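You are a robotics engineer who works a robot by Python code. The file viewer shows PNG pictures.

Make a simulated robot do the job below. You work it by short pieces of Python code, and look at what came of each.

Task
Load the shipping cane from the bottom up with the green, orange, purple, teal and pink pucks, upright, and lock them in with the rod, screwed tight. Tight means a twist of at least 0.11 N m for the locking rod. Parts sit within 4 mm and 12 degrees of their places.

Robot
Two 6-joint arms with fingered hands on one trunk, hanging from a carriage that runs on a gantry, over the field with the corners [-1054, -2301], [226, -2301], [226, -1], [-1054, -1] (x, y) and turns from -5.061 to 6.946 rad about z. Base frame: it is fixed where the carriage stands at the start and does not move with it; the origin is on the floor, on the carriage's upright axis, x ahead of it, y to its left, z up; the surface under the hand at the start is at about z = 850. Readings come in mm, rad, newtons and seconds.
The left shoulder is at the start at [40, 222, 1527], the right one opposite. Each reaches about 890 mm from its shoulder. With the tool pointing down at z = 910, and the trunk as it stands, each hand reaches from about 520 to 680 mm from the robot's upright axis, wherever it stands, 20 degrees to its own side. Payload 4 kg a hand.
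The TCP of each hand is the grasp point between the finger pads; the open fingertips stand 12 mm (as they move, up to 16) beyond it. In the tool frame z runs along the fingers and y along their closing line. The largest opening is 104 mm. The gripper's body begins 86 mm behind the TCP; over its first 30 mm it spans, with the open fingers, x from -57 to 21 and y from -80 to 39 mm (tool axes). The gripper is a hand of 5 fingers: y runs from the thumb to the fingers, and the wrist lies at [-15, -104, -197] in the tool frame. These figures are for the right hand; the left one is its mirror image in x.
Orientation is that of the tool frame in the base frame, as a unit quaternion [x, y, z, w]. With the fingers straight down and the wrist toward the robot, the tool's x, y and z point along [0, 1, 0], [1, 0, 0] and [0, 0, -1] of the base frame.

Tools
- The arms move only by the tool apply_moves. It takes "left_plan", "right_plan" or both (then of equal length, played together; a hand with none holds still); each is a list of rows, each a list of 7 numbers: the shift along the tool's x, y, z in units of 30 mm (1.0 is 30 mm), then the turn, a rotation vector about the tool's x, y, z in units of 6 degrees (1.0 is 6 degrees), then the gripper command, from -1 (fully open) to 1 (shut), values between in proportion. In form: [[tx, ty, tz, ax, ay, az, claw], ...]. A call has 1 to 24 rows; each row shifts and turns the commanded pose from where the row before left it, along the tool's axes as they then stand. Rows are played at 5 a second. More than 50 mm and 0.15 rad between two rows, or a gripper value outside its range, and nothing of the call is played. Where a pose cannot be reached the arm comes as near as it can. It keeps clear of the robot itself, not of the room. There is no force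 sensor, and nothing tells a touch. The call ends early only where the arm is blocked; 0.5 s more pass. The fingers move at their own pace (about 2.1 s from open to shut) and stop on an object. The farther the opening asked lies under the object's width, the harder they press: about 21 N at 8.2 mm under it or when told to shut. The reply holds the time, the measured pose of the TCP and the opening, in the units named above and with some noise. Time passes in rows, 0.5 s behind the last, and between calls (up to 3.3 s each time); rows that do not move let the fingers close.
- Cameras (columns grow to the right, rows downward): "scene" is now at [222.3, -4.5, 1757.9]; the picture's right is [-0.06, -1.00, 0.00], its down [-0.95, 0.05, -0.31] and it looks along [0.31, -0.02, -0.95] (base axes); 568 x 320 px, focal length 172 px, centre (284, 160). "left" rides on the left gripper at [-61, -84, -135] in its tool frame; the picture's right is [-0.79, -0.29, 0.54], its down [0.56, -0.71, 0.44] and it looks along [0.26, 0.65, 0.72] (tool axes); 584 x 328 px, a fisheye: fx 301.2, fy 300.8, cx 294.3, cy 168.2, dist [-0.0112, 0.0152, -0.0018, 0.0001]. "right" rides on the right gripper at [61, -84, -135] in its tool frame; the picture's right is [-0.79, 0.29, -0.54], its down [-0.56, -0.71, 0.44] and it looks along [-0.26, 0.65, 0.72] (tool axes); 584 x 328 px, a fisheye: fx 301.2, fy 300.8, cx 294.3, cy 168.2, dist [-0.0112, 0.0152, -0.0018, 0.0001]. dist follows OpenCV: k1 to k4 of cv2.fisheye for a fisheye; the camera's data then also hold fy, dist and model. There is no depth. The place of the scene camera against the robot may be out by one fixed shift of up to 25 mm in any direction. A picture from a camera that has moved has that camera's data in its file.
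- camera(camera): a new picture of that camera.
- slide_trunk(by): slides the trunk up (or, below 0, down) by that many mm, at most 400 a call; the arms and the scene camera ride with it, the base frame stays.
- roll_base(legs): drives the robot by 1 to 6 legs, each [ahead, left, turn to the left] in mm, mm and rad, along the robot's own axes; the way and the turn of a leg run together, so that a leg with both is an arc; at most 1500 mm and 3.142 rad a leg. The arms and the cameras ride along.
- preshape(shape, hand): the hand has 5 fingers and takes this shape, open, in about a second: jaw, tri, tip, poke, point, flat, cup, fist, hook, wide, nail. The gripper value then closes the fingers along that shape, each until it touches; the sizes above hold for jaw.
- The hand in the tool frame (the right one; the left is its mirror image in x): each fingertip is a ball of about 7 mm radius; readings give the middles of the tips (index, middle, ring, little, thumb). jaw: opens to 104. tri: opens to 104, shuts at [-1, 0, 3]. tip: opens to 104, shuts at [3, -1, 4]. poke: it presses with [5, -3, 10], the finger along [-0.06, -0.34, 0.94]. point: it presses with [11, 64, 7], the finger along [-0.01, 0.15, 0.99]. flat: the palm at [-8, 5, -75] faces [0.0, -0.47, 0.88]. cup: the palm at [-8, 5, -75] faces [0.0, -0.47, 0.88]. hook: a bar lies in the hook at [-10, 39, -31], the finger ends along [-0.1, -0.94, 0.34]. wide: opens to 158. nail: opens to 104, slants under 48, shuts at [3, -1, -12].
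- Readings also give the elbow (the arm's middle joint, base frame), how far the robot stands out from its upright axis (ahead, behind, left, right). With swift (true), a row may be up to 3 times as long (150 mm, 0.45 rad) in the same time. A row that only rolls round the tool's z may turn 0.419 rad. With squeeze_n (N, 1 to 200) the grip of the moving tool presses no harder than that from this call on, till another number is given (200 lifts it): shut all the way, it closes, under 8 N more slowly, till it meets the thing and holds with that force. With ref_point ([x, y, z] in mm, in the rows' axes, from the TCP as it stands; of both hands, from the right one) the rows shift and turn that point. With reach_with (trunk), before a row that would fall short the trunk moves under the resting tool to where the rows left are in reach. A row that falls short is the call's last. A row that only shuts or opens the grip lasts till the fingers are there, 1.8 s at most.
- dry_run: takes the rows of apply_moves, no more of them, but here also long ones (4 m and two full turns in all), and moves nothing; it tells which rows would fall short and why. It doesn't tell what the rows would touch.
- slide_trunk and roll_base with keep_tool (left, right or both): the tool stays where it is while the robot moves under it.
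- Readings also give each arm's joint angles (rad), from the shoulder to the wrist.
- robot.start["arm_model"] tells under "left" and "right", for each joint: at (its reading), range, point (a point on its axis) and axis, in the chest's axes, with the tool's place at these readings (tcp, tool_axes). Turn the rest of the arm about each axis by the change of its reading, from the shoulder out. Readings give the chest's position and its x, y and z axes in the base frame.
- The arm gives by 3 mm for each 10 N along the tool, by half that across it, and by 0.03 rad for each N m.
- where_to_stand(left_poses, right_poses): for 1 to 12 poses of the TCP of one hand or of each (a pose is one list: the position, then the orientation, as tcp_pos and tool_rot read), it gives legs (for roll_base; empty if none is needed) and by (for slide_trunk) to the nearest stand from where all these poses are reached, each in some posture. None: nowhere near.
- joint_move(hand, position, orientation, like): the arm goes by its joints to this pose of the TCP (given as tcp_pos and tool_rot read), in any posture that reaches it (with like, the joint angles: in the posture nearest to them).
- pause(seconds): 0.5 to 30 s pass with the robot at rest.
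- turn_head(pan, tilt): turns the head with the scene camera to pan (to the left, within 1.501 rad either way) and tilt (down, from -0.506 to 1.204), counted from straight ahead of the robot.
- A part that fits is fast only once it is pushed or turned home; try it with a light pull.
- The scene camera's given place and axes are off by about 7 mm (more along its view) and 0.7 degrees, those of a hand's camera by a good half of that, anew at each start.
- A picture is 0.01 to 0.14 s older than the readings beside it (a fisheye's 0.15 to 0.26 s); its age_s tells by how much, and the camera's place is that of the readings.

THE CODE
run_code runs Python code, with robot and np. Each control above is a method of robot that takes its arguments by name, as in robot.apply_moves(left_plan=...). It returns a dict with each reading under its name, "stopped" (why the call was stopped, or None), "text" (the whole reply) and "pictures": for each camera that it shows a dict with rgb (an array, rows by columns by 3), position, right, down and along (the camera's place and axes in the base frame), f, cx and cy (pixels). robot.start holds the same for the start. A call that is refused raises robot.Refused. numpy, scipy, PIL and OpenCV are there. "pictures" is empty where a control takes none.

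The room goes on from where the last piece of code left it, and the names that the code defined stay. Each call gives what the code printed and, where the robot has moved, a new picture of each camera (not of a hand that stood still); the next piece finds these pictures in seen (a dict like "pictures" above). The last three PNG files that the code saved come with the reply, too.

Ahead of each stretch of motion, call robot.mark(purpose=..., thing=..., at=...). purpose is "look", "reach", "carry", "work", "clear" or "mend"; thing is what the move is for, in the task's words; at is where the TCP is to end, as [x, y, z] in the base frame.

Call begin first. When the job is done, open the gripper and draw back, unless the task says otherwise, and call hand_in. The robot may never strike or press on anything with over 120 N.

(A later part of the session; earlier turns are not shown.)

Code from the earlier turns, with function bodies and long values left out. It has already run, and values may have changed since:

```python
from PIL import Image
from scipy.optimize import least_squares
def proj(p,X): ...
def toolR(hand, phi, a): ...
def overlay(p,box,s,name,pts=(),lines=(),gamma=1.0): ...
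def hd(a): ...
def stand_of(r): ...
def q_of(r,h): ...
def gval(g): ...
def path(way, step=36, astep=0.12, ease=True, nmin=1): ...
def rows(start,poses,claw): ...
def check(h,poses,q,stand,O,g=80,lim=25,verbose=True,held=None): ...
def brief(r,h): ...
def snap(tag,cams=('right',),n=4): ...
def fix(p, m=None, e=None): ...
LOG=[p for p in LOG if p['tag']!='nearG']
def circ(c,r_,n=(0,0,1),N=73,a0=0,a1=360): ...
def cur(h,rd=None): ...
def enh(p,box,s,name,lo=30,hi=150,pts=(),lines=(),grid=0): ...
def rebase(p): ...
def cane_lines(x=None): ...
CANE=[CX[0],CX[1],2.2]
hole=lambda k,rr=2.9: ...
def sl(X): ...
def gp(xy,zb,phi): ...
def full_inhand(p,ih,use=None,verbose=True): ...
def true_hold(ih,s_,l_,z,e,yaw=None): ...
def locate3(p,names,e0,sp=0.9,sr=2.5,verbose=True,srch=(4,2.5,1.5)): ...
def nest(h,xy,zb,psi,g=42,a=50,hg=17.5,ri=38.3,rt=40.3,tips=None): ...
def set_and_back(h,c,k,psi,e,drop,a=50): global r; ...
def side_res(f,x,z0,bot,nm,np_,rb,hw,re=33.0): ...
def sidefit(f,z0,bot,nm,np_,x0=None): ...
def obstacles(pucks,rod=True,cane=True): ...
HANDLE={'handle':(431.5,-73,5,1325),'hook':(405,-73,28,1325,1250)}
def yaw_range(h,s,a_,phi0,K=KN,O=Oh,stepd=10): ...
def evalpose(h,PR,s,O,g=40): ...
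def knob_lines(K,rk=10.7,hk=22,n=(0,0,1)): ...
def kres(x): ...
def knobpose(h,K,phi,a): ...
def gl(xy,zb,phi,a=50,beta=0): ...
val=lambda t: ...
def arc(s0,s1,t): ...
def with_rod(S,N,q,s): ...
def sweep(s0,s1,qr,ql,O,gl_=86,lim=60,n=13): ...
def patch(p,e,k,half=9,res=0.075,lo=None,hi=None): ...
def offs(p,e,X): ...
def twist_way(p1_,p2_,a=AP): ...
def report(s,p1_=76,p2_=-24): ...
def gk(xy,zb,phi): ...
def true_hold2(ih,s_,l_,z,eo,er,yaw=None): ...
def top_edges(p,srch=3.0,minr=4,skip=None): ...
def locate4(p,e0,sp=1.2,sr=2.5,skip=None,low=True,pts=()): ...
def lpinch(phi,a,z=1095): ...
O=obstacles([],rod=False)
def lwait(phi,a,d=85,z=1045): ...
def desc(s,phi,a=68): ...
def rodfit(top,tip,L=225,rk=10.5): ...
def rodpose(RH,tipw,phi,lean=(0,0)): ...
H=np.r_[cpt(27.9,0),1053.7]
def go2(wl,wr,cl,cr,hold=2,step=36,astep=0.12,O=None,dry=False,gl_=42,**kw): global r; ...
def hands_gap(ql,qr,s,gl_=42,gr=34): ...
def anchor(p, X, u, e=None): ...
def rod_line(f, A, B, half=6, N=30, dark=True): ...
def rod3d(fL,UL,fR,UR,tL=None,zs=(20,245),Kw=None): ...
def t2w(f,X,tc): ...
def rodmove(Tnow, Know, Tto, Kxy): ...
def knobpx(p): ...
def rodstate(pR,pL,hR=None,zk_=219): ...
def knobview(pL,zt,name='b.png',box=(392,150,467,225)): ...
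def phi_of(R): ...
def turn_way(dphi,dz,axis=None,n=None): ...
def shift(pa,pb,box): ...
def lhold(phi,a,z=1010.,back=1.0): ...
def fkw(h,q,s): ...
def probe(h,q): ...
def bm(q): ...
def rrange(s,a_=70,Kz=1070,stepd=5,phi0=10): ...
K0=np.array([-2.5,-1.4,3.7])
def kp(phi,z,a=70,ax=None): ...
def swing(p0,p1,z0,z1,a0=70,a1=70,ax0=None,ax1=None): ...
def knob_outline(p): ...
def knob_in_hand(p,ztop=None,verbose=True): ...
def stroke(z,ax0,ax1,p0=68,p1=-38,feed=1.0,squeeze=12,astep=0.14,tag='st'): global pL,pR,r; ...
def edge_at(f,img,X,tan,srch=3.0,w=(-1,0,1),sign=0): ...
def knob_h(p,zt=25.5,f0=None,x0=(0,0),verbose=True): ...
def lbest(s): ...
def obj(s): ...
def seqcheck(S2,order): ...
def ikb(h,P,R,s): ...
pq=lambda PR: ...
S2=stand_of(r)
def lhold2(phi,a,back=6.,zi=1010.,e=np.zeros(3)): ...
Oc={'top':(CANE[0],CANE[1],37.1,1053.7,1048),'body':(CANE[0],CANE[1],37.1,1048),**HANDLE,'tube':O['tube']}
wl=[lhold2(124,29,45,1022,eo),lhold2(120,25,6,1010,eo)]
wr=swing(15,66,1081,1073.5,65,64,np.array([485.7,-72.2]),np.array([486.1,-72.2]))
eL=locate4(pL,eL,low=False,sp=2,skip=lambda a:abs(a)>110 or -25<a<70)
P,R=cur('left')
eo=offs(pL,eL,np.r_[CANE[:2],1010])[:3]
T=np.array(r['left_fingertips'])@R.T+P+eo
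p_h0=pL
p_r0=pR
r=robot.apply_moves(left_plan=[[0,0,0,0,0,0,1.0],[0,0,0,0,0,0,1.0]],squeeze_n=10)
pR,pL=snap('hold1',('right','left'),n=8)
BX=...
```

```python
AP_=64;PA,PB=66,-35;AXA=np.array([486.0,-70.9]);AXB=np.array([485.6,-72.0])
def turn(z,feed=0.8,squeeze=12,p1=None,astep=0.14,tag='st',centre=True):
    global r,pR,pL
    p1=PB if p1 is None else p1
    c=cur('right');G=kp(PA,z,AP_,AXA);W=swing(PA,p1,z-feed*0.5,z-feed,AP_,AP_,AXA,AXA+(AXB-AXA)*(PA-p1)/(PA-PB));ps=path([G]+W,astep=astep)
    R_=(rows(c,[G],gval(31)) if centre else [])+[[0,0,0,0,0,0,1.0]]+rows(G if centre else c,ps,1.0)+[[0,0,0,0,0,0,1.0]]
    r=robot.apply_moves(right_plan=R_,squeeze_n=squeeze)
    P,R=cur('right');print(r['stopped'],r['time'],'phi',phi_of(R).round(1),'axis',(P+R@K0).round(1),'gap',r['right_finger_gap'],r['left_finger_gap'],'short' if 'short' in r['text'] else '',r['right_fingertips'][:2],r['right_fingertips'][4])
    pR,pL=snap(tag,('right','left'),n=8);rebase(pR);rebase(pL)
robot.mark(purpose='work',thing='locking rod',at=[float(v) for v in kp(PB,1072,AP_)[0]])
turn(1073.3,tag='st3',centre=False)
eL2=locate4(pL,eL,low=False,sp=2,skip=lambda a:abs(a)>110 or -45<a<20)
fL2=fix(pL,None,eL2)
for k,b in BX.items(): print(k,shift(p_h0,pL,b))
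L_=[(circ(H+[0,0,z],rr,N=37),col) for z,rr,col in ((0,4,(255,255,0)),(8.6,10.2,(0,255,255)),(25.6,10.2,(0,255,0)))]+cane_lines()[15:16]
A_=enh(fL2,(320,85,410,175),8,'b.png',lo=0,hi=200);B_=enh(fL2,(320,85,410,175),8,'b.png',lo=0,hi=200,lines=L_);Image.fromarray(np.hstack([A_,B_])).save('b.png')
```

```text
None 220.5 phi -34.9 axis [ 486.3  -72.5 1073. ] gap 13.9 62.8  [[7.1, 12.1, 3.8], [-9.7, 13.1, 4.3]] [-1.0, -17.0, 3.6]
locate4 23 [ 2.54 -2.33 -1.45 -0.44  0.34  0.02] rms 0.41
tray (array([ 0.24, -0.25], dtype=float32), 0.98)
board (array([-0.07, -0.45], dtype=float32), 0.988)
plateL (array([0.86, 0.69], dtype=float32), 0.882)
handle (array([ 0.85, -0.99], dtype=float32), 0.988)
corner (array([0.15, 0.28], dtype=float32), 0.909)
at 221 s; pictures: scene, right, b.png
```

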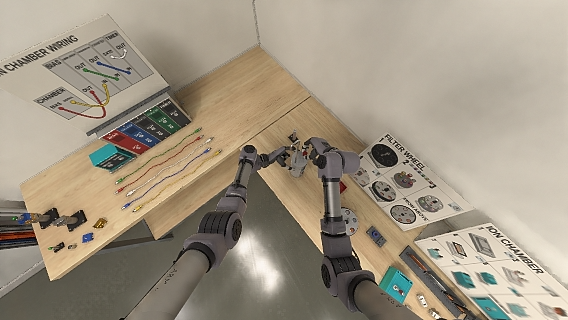

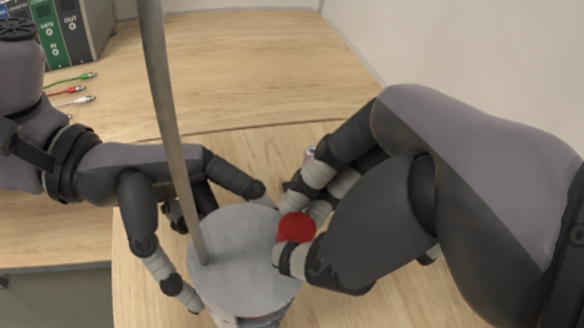

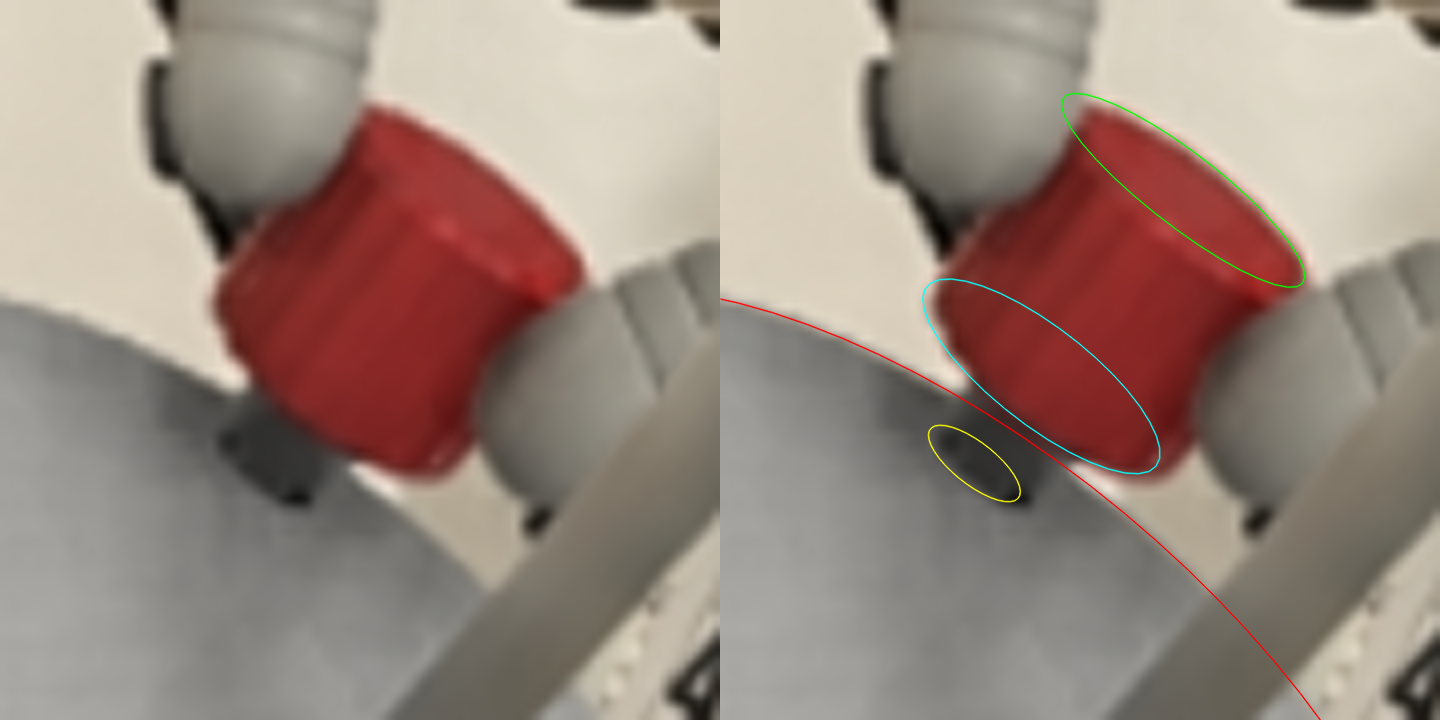

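```python
def knob_h2(p,zt,verbose=True):
    f=dict(fL2);g=p['rgbf'].astype(float);f['rgbf']=g;lum=g.mean(2);ch=g[...,0]-0.5*(g[...,1]+g[...,2]);E=[];c0=KH['c']
    for an in list(np.arange(20,84,4.))+list(np.arange(-34,-12,4.))+list(np.arange(-110,-76,4.)):
        X=np.r_[CANE[:2],1053.7]+hd(an)*37.1;u,nn,a=edge_at(f,lum,X+c0,hd(an+90),srch=2.5)
        if a>8: E.append(('p',X,u,nn))
    for an in np.arange(-65,35,6.):
        X=H+[0,-0.5,zt]+hd(an)*10.0;u,nn,a=edge_at(f,g[...,1],X+c0,hd(an+90),srch=2.5)
        if a>10: E.append(('k',X,u,nn))
    def res(x):
        X=np.array([e[1]+[x[0],x[1],{'p':0,'k':x[2]}[e[0]]] for e in E]);return ((proj(f,X)-np.array([e[2] for e in E]))*np.array([e[3] for e in E])).sum(1)/0.2
    s=least_squares(res,[*c0[:2],0],loss='soft_l1');x=s.x;KH['c']=np.r_[x[:2],0]
    if verbose: print(p['tag'],'cane shift',x[:2].round(2),'top',round(zt+x[2],2),[sum(e[0]==k for e in E) for k in 'pk'],'rms',np.sqrt(np.mean(s.fun**2)).round(2))
    return zt+x[2]
KH={'c':np.zeros(3)};HT=[knob_h2(pL,25.5)];p_ref=pL
def back(z,g=32):
    global r
    c=cur('right');ps=path([c]+swing(phi_of(c[1]),PA,(c[0]+c[1]@K0)[2],z,AP_,AP_,(c[0]+c[1]@K0)[:2],AXA),astep=0.145)
    r=robot.apply_moves(right_plan=[[0,0,0,0,0,0,gval(g)]]+rows(c,ps,gval(g)))
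    P,R=cur('right');print('back',r['stopped'],r['time'],'phi',phi_of(R).round(1),'axis',(P+R@K0).round(1),'short' if 'short' in r['text'] else '')
    return P+R@K0
def cycle(tag,squeeze=12,view=True):
    z=1073.3-(HT[0]-HT[-1]);a=back(z)
    turn(z,tag=tag,squeeze=squeeze,centre=np.abs(a-np.r_[AXA,z]).max()>1.6)
    HT.append(knob_h2(pL,HT[-1]-0.2));print('drop',round(HT[-2]-HT[-1],2),'handle',shift(p_ref,pL,BX['handle'])[0],'bg',shift(p_ref,pL,BX['board'])[0],'left tips',r['left_fingertips'][:2],r['left_fingertips'][4])
    if view:
        A_=enh(p_ref,(320,85,410,175),8,'b.png',lo=0,hi=200);B_=enh(pL,(320,85,410,175),8,'b.png',lo=0,hi=200);Image.fromarray(np.hstack([A_,B_])).save('b.png')
cycle('st4')
```

```text
st3 cane shift [ 0.25 -0.07] top 25.38 [26, 17] rms 1.9
back None 225.0 phi 65.8 axis [ 485.2  -70.5 1072.3] 
None 229.5 phi -35.0 axis [ 486.2  -74.1 1072.1] gap 13.5 62.1  [[6.1, 11.0, 4.0], [-10.2, 12.0, 4.4]] [-1.5, -17.9, 2.9]
st4 cane shift [ 0.07 -1.02] top 25.18 [28, 17] rms 2.33
drop 0.2 handle [1.38 1.2 ] bg [-0.62 -0.35] left tips [[-9.2, 41.4, 4.0], [10.6, 34.9, 3.5]] [-0.5, -39.3, 3.0]
at 230 s; pictures: scene, b.png
```

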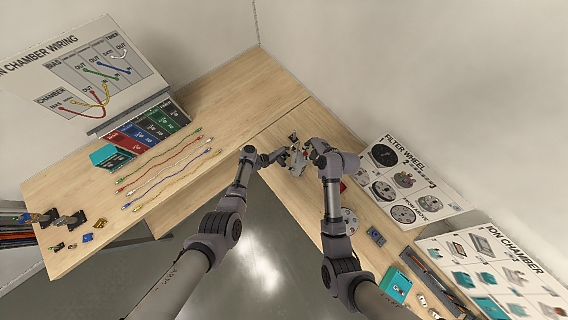

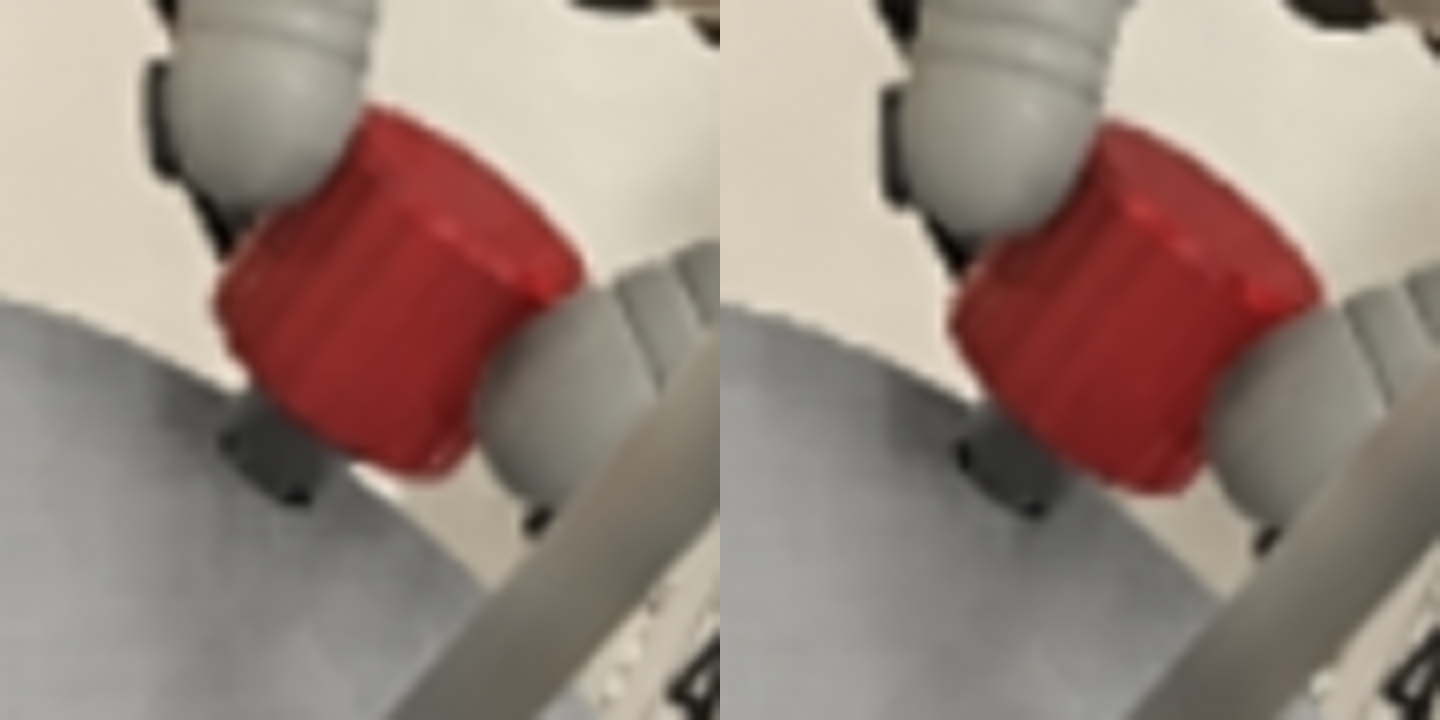

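```python
AXB=np.array([485.5,-71.6])
for t in ('st5','st6'):
    cycle(t)
    if HT[-2]-HT[-1]<0.1: break
print(np.round(HT,2))
```

```text
back None 234.2 phi 66.1 axis [ 485.5  -69.8 1073.9] 
None 238.2 phi -35.1 axis [ 488.3  -72.7 1073.6] gap 10.9 62.8  [[5.3, 10.2, 4.4], [-10.5, 9.0, 3.8]] [-0.6, -20.2, 1.7]
st5 cane shift [ 0.21 -1.87] top 25.05 [28, 17] rms 1.96
drop 0.13 handle [2.07 2.12] bg [-0.19 -0.19] left tips [[-9.2, 41.4, 4.0], [10.3, 33.6, 4.4]] [-0.5, -40.2, 3.4]
back None 243.1 phi 66.2 axis [ 484.   -70.3 1071.6] 
None 248.2 phi -35.1 axis [ 488.   -73.3 1073.2] gap 11.6 60.7  [[6.8, 10.6, 4.0], [-10.0, 8.7, 3.2]] [-0.1, -21.5, 3.7]
st6 cane shift [ 2.42 -3.95] top 25.09 [23, 17] rms 1.84
drop -0.04 handle [3.17 2.3 ] bg [ 0.47 -0.52] left tips [[-8.9, 41.1, 4.4], [9.9, 33.0, 3.3]] [0.5, -40.0, 2.0]
[25.38 25.18 25.05 25.09]
at 248 s; pictures: scene, b.png
```

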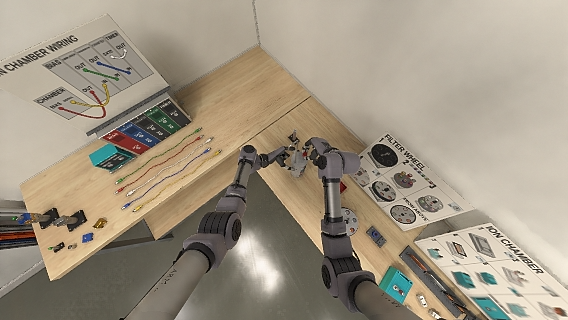

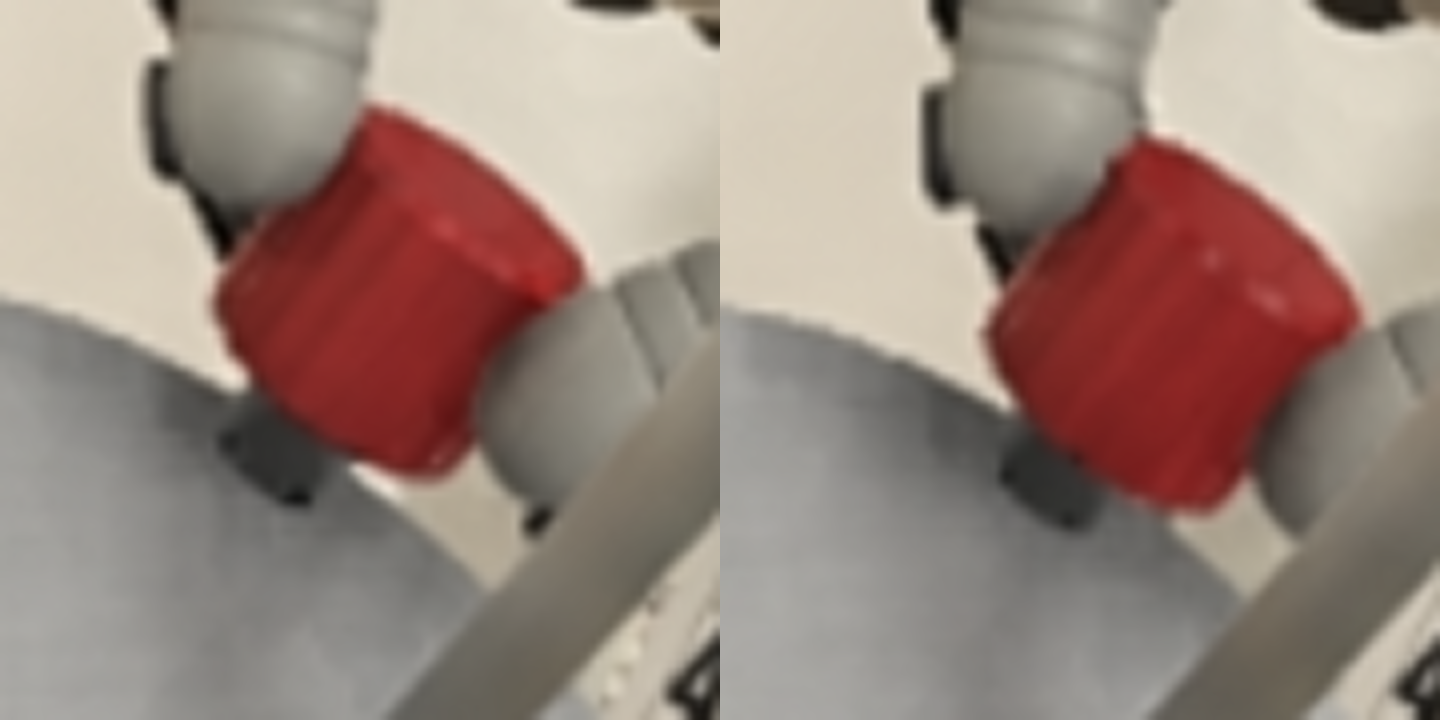

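```python
G_=lambda t,c:[p for p in LOG if p['tag']==t and p['cam']==c][-1]
ims=[enh(G_(t,'left'),(335,90,410,165),6,'b.png',lo=0,hi=170) for t in ('st3','st4','st5','st6')]
Image.fromarray(np.hstack(ims)).save('b.png')
ims=[np.array(Image.fromarray(G_(t,'right')['rgb'][170:328,150:340]).resize((760,632),Image.BICUBIC)) for t in ('st3','st4','st5','st6')]
Image.fromarray(np.vstack([np.hstack(ims[:2]),np.hstack(ims[2:])])).save('a.png')
Image.fromarray(np.vstack([G_('st3','left')['rgb'],pL['rgb']])).resize((1168,1312),Image.BICUBIC).save('l.png')
for t in ('st3','st4','st5','st6'):
    d=G_(t,'left')['read'];print(t,d['left_tcp_pos'],d['left_tool_rot'],d['left_finger_gap'],d['right_tcp_pos'],d['right_tool_rot'])
```

```text
st3 [450.2, -61.3, 1006.3] [0.421, 0.732, -0.265, 0.465] 62.8 [485.9, -71.1, 1077.3] [0.292, 0.929, 0.069, -0.215]
st4 [449.9, -61.8, 1006.5] [0.423, 0.732, -0.265, 0.464] 62.1 [486.7, -72.9, 1075.7] [0.292, 0.93, 0.071, -0.214]
st5 [448.9, -60.6, 1006.4] [0.423, 0.731, -0.265, 0.465] 62.8 [488.9, -70.5, 1077.7] [0.294, 0.929, 0.069, -0.212]
st6 [448.0, -59.0, 1005.9] [0.421, 0.733, -0.266, 0.464] 60.7 [487.8, -72.5, 1077.0] [0.293, 0.929, 0.073, -0.212]
at 248 s; pictures: b.png, a.png, l.png
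```

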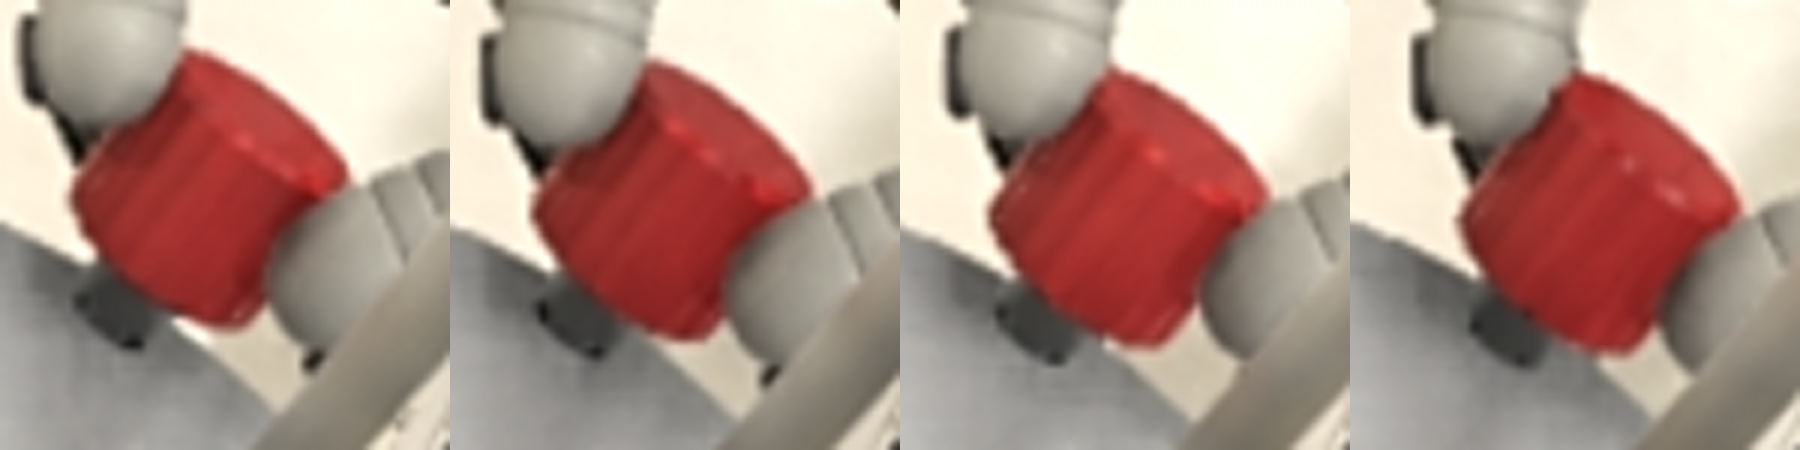

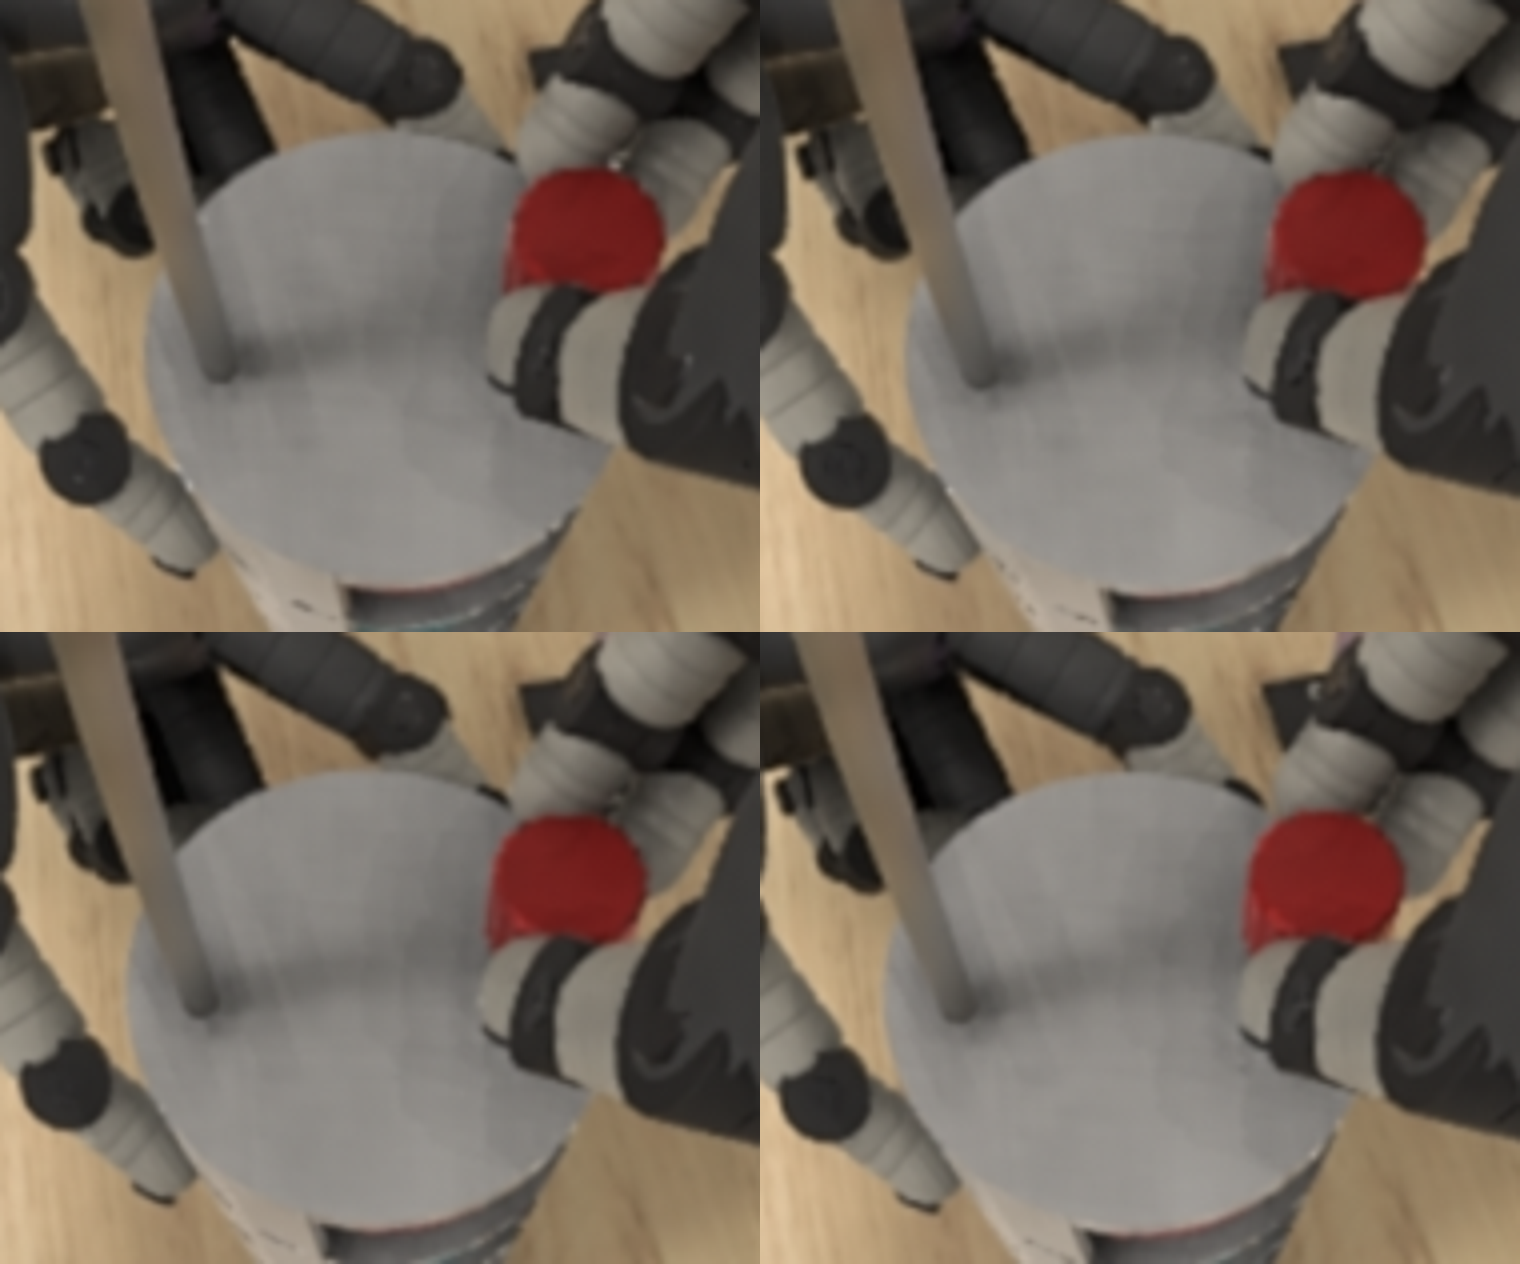

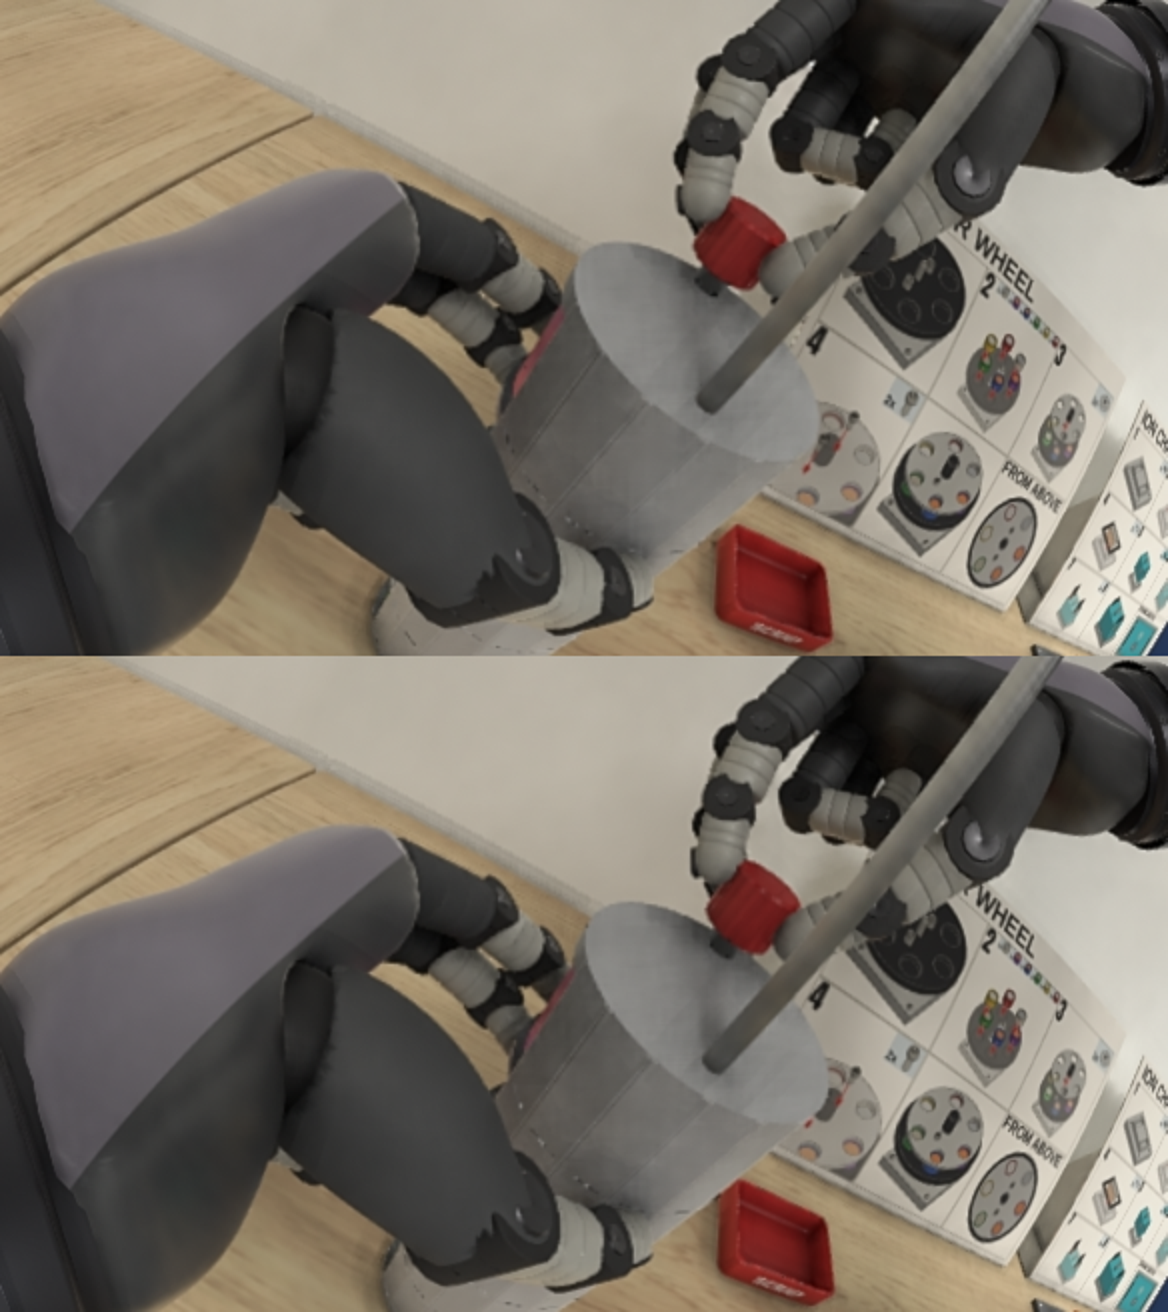

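```python
c=cur('right');a=c[0]+c[1]@K0
ps=path([c]+swing(phi_of(c[1]),2,a[2],1072.6,AP_,66,a[:2],np.array([486.6,-72.8])),astep=0.14)
r=robot.apply_moves(right_plan=[[0,0,0,0,0,0,gval(34)]]+rows(c,ps,gval(34))+[[0,0,0,0,0,0,gval(34)]]*2);brief(r,'right');brief(r,'left')
pR,pL=snap('fin0',('right','left'),n=10);rebase(pR);rebase(pL)
kx=knob_in_hand(pR,1081.3);knob_h2(pL,25.05)
eL3=locate4(pL,eL2+[-2,2,0,0,0,0],low=False,sp=3,skip=lambda a:abs(a)>110 or -45<a<20)
P,R=cur('left');eo=offs(pL,eL3,np.r_[CANE[:2],1010])[:3];T=np.array(r['left_fingertips'])@R.T+P+eo
print(np.c_[np.linalg.norm(T[:,:2]-CANE[:2],axis=1),np.degrees(np.arctan2(T[:,1]-CANE[1],T[:,0]-CANE[0])),T[:,2]].round(1))
Image.fromarray(np.hstack([enh(pR,(262,200,332,270),10,'a.png',lo=0,hi=170),enh(pL,(340,92,410,162),10,'a.png',lo=0,hi=170)])).save('a.png')
```

```text
None t 251.5 right [481.2, -69.0, 1075.1] [-0.017, 0.977, -0.001, -0.212] gap 33.8 q [0.237, -0.04, 0.0, 1.564, 0.644, -1.463, -0.463] stand [ 102.    -403.    1573.1      0.952]
None t 251.5 left [449.1, -59.6, 1006.2] [0.42, 0.733, -0.265, 0.464] gap 58.5 q [0.45, -0.185, 0.0, 0.707, 1.203, -1.058, -0.553] stand [ 102.    -403.    1573.1      0.952]
knob top (readings) [ 488.31  -77.56 1081.3 ] rms 0.68 phi 1.9 hand axis [ 483.2  -70.5 1070.8]
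fin0 cane shift [ 2.17 -4.46] top 24.87 [23, 17] rms 3.88
locate4 21 [ 0.77  1.43 -1.38 -0.03  0.61  0.18] rms 0.36
[[  42.3   42.2 1011.2]
 [  38.1   56.9  993.4]
 [  86.6  122.7 1010. ]
 [  98.5  124.3  996.1]
 [  40.  -170.  1003.3]]
at 251 s; pictures: scene, right, a.png
```

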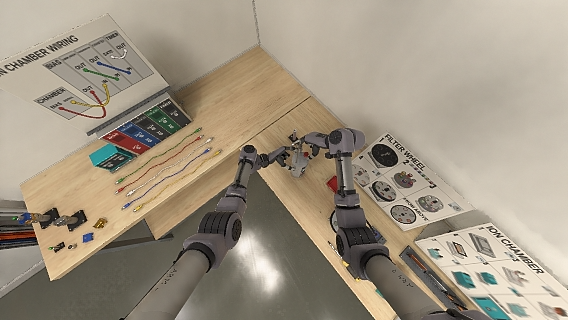

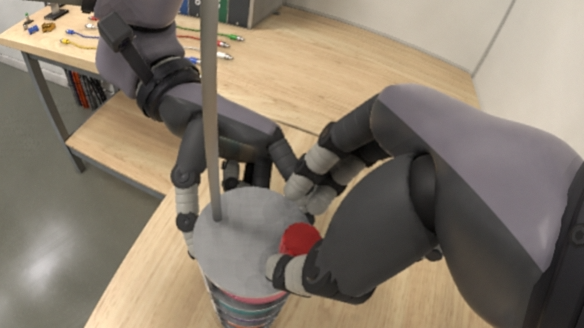

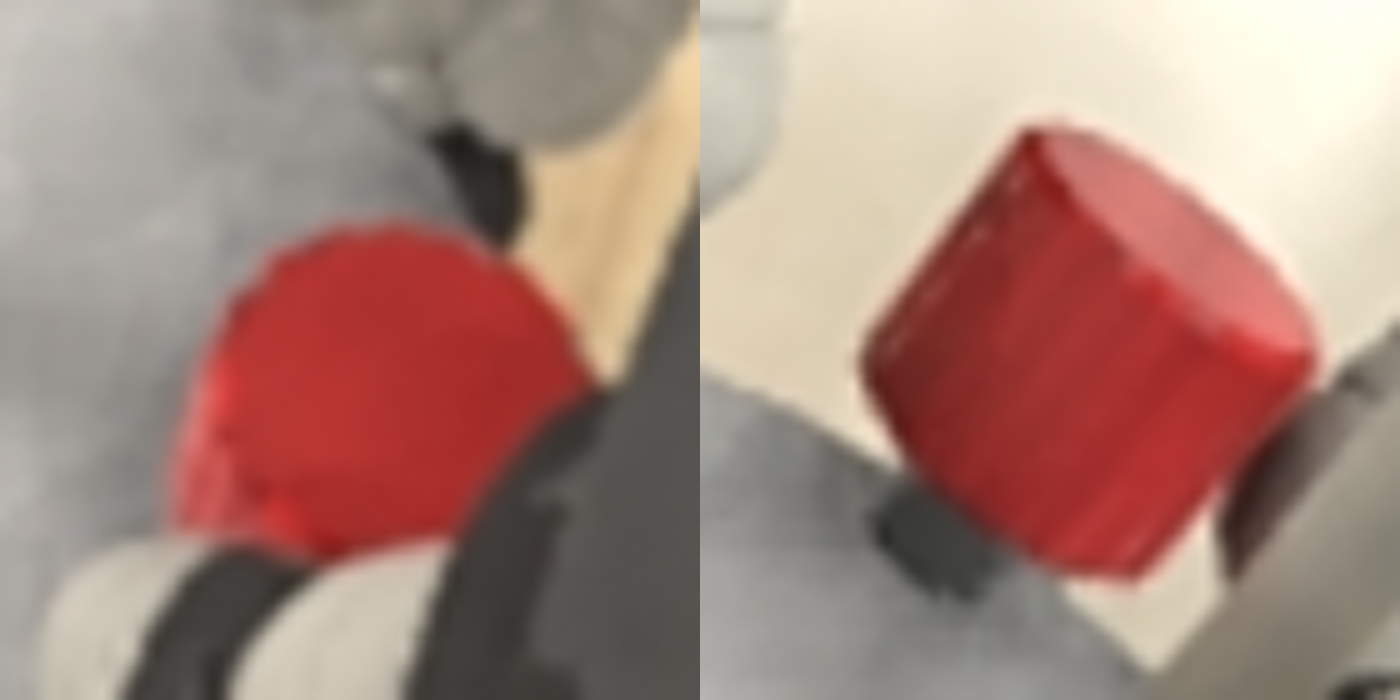

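```python
robot.mark(purpose='mend',thing='shipping cane',at=[float(v) for v in cur('left')[0]+hd(-60)*10])
r=robot.apply_moves(left_plan=[[0,0,0,0,0,0,gval(94)],[0,0,0,0,0,0,gval(94)],[0,0,0,0,0,0,gval(94)]]);brief(r,'left')
pR,pL=snap('fin1',('right','left'),n=10);rebase(pR);rebase(pL)
kx=knob_in_hand(pR,1081.3)
eL3=locate4(pL,eL3,low=False,sp=3,skip=lambda a:abs(a)>110 or -45<a<20)
eR3=locate4(pR,[-1,3,-2,0,0,0.],low=False,sp=3,skip=lambda a:-70<a<70)
A_=overlay(fix(pL,None,eL3),(150,60,450,328),3,'l.png',lines=cane_lines()[0:1]+cane_lines()[15:17]);B_=overlay(fix(pR,None,eR3),(120,60,420,328),3,'l.png',lines=cane_lines()[0:1]+cane_lines()[15:17]);Image.fromarray(np.hstack([A_,B_])).save('l.png')
```

```text
None t 253.4 left [449.1, -61.1, 1005.6] [0.421, 0.733, -0.266, 0.464] gap 94.8 q [0.452, -0.187, 0.0, 0.703, 1.203, -1.056, -0.555] stand [ 102.1   -403.2   1573.1      0.952]
knob top (readings) [ 488.2   -77.47 1081.34] rms 0.4 phi 1.8 hand axis [ 483.2  -71.  1070.6]
locate4 23 [ 0.25  1.06 -1.35 -0.5   0.67  0.13] rms 0.33
locate4 29 [-3.16  3.28 -3.81 -0.26  0.4   0.11] rms 0.6
at 253 s; pictures: scene, left, l.png
```

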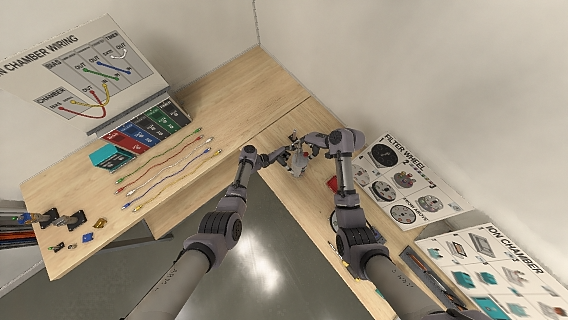

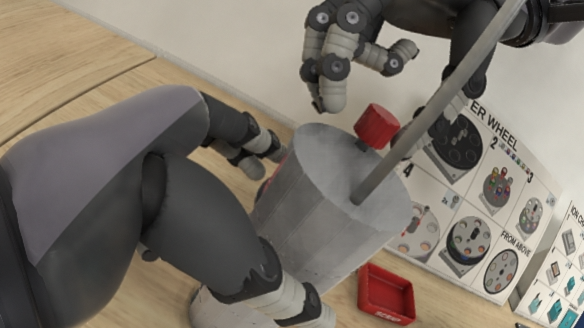

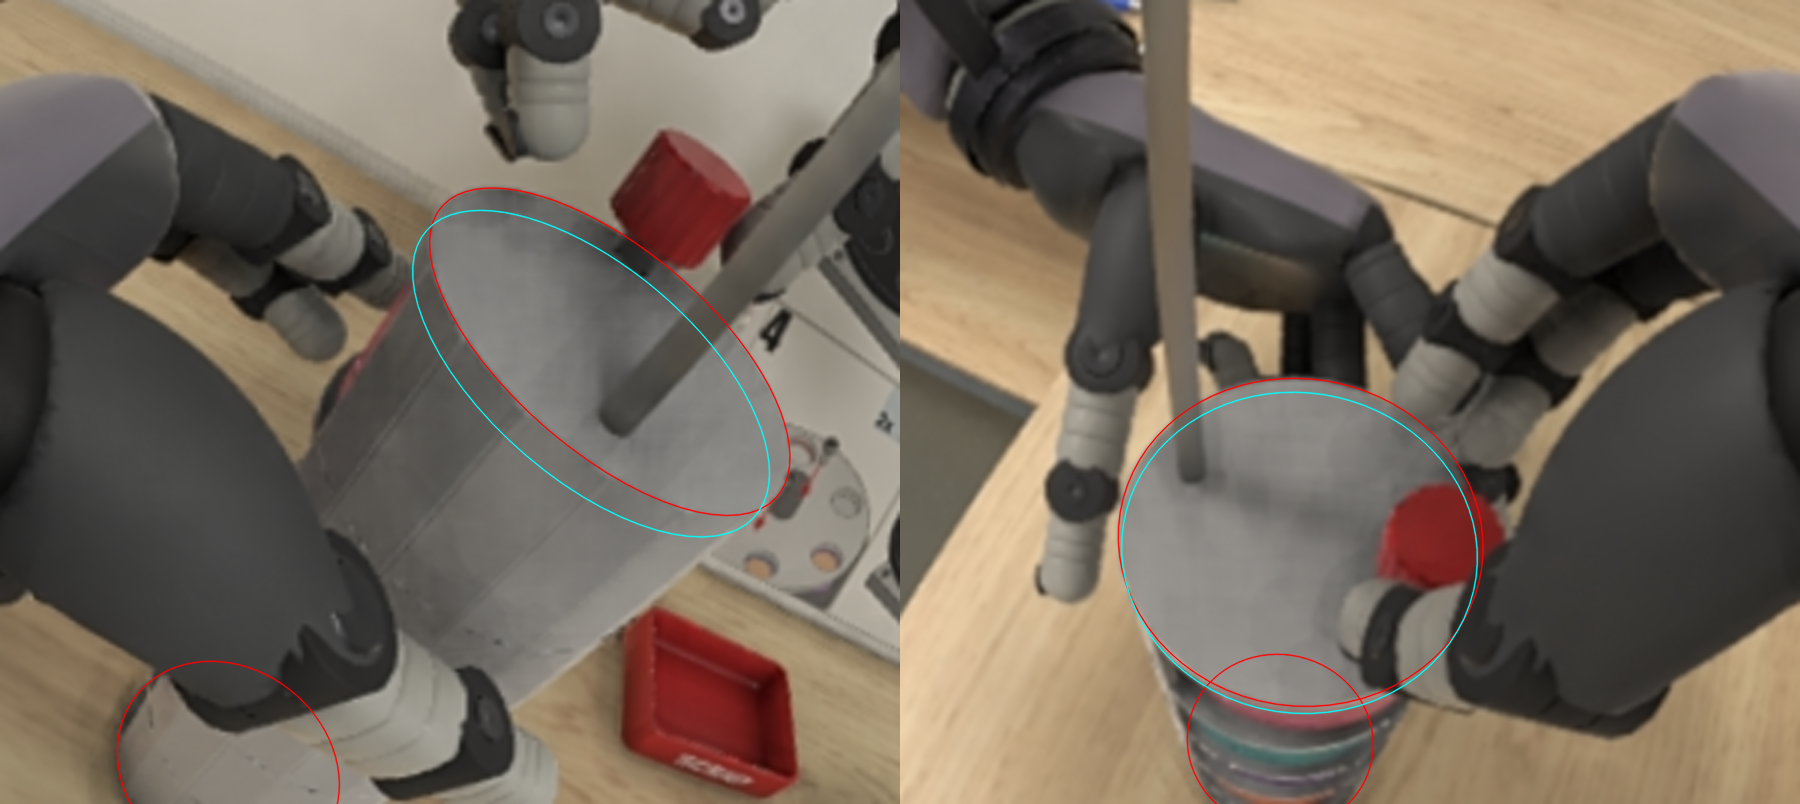

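```python
eo=offs(pL,eL3,np.r_[CANE[:2],1010])[:3];print(eo)
GL=lhold2(120,25,0.5,1009,eo);print(GL[0]-cur('left')[0]);q=check('left',[GL],q_of(r,'left'),stand_of(r),{},g=90);print(bm(q))
print(robot.dry_run(left_plan=rows(cur('left'),[GL],gval(90)))['text'].split('\n')[0])
AXF=np.array([488.2,-77.4])
GR=kp(2,1072.8,66,AXF)
ps=path([GR]+swing(2,-32,1072.8,1072.5,66,66,AXF,AXF),astep=0.1)
print(robot.dry_run(right_plan=rows(cur('right'),[GR]+ps,gval(34)))['text'].split('\n')[0])
go2([GL],[GR],gval(88),gval(32),step=6,hold=2)
pR,pL=snap('fin2',('right','left'),n=10);rebase(pR);rebase(pL)
kx=knob_in_hand(pR,1081.3)
eL3=locate4(pL,eL3,low=False,sp=3,skip=lambda a:abs(a)>110 or -45<a<20)
P,R=cur('left');eo=offs(pL,eL3,np.r_[CANE[:2],1010])[:3];T=np.array(r['left_fingertips'])@R.T+P+eo
print(np.c_[np.linalg.norm(T[:,:2]-CANE[:2],axis=1),np.degrees(np.arctan2(T[:,1]-CANE[1],T[:,0]-CANE[0])),T[:,2]].round(1))
```

```text
[ 0.183  1.02  -1.408]
[ 4.945 -7.912 -2.438]
1 rows; joint margin 0.2 err 0.0 q [ 0.47 -0.2   0.66  1.21 -1.04 -0.58] {}
0.063996792281937
every row is in reach
every row is in reach
left stopped None t 254.9 err [ 0.7 -1.4  0.1] [-7.2 -1.1 -2.5] P [ 455.5  -70.1 1004. ] gap 85.3 q [ 0.476 -0.197  0.639  1.223 -1.045 -0.59 ]
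right stopped None t 254.9 err [-0.1  1.7 -0.2] [-3.   1.9  4.4] P [ 487.3  -74.3 1077. ] gap 29.9 q [ 0.237 -0.028  1.573  0.651 -1.477 -0.464]
knob top (readings) [ 488.85  -76.78 1081.4 ] rms 0.8 phi 2.3 hand axis [ 487.7  -75.5 1072.4]
locate4 21 [ 2.57  0.39 -2.16 -0.26  1.59  0.14] rms 0.53
[[  51.9   24.7 1009.2]
 [  52.3   33.5  990.8]
 [  62.9  125.3 1001.2]
 [  77.3  126.2  989.9]
 [  50.2 -150.1 1000.3]]
at 255 s; pictures: scene, right, left
```

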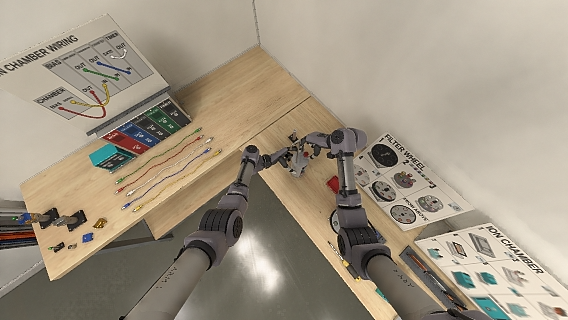

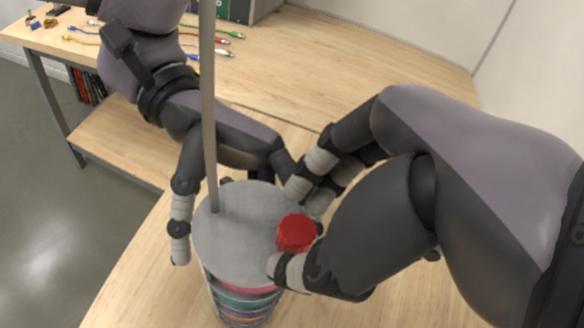

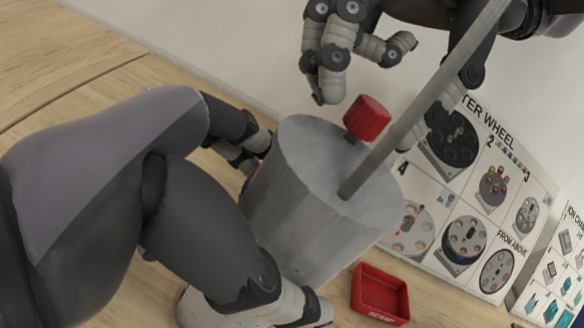

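```python
robot.mark(purpose='work',thing='shipping cane',at=[float(v) for v in cur('left')[0]])
r=robot.apply_moves(left_plan=[[0,0,0,0,0,0,1.0]],squeeze_n=16);brief(r,'left');print(r['left_fingertips'])
pR,pL=snap('fin3',('right','left'),n=10);rebase(pR);rebase(pL)
kx=knob_in_hand(pR,1081.3);AXF=kx[:2]
c=cur('right');G=kp(2,1072.4,66,AXF);ps=path([G]+swing(2,-30,1072.4,1072.2,66,66,AXF,AXF),astep=0.09)
robot.mark(purpose='work',thing='locking rod',at=[float(v) for v in ps[-1][0]])
r=robot.apply_moves(right_plan=rows(c,[G],gval(28))+[[0,0,0,0,0,0,1.0],[0,0,0,0,0,0,1.0]]+rows(G,ps,1.0),squeeze_n=21)
P,R=cur('right');print(r['stopped'],r['time'],'phi',phi_of(R).round(2),'axis',(P+R@K0).round(1),'gap',r['right_finger_gap'],r['left_finger_gap'],r['right_fingertips'],r['left_fingertips'])
pR,pL=snap('fin4',('right','left'),n=10);rebase(pR);rebase(pL)
Image.fromarray(np.hstack([enh(G_(t,'left'),(320,80,410,170),8,'a.png',lo=0,hi=170) for t in ('fin3','fin4')])).save('a.png')
```

```text
None t 256.2 left [455.5, -69.7, 1004.3] [0.421, 0.729, -0.272, 0.467] gap 65.9 q [0.476, -0.197, 0.0, 0.639, 1.223, -1.045, -0.59] stand [ 102.2   -403.2   1573.1      0.952]
[[-10.1, 43.0, 4.4], [10.1, 38.8, 3.6], [26.2, -6.8, -55.5], [41.7, -10.0, -62.8], [-0.1, -41.4, 2.3]]
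knob top (readings) [ 488.45  -76.96 1081.32] rms 0.82 phi 2.3 hand axis [ 487.6  -75.5 1072.4]
None 259.7 phi -29.87 axis [ 488.2  -78.8 1072. ] gap 11.6 62.6 [[6.7, 11.5, 3.8], [-10.2, 13.7, 4.3], [-27.4, -4.9, -65.8], [-42.6, -6.9, -69.8], [-0.3, -15.5, 2.5]] [[-9.2, 42.7, 3.6], [10.6, 38.0, 3.5], [27.4, -4.6, -64.4], [43.4, -8.3, -69.9], [1.3, -40.0, 2.5]]
at 260 s; pictures: scene, right, left, a.png
```

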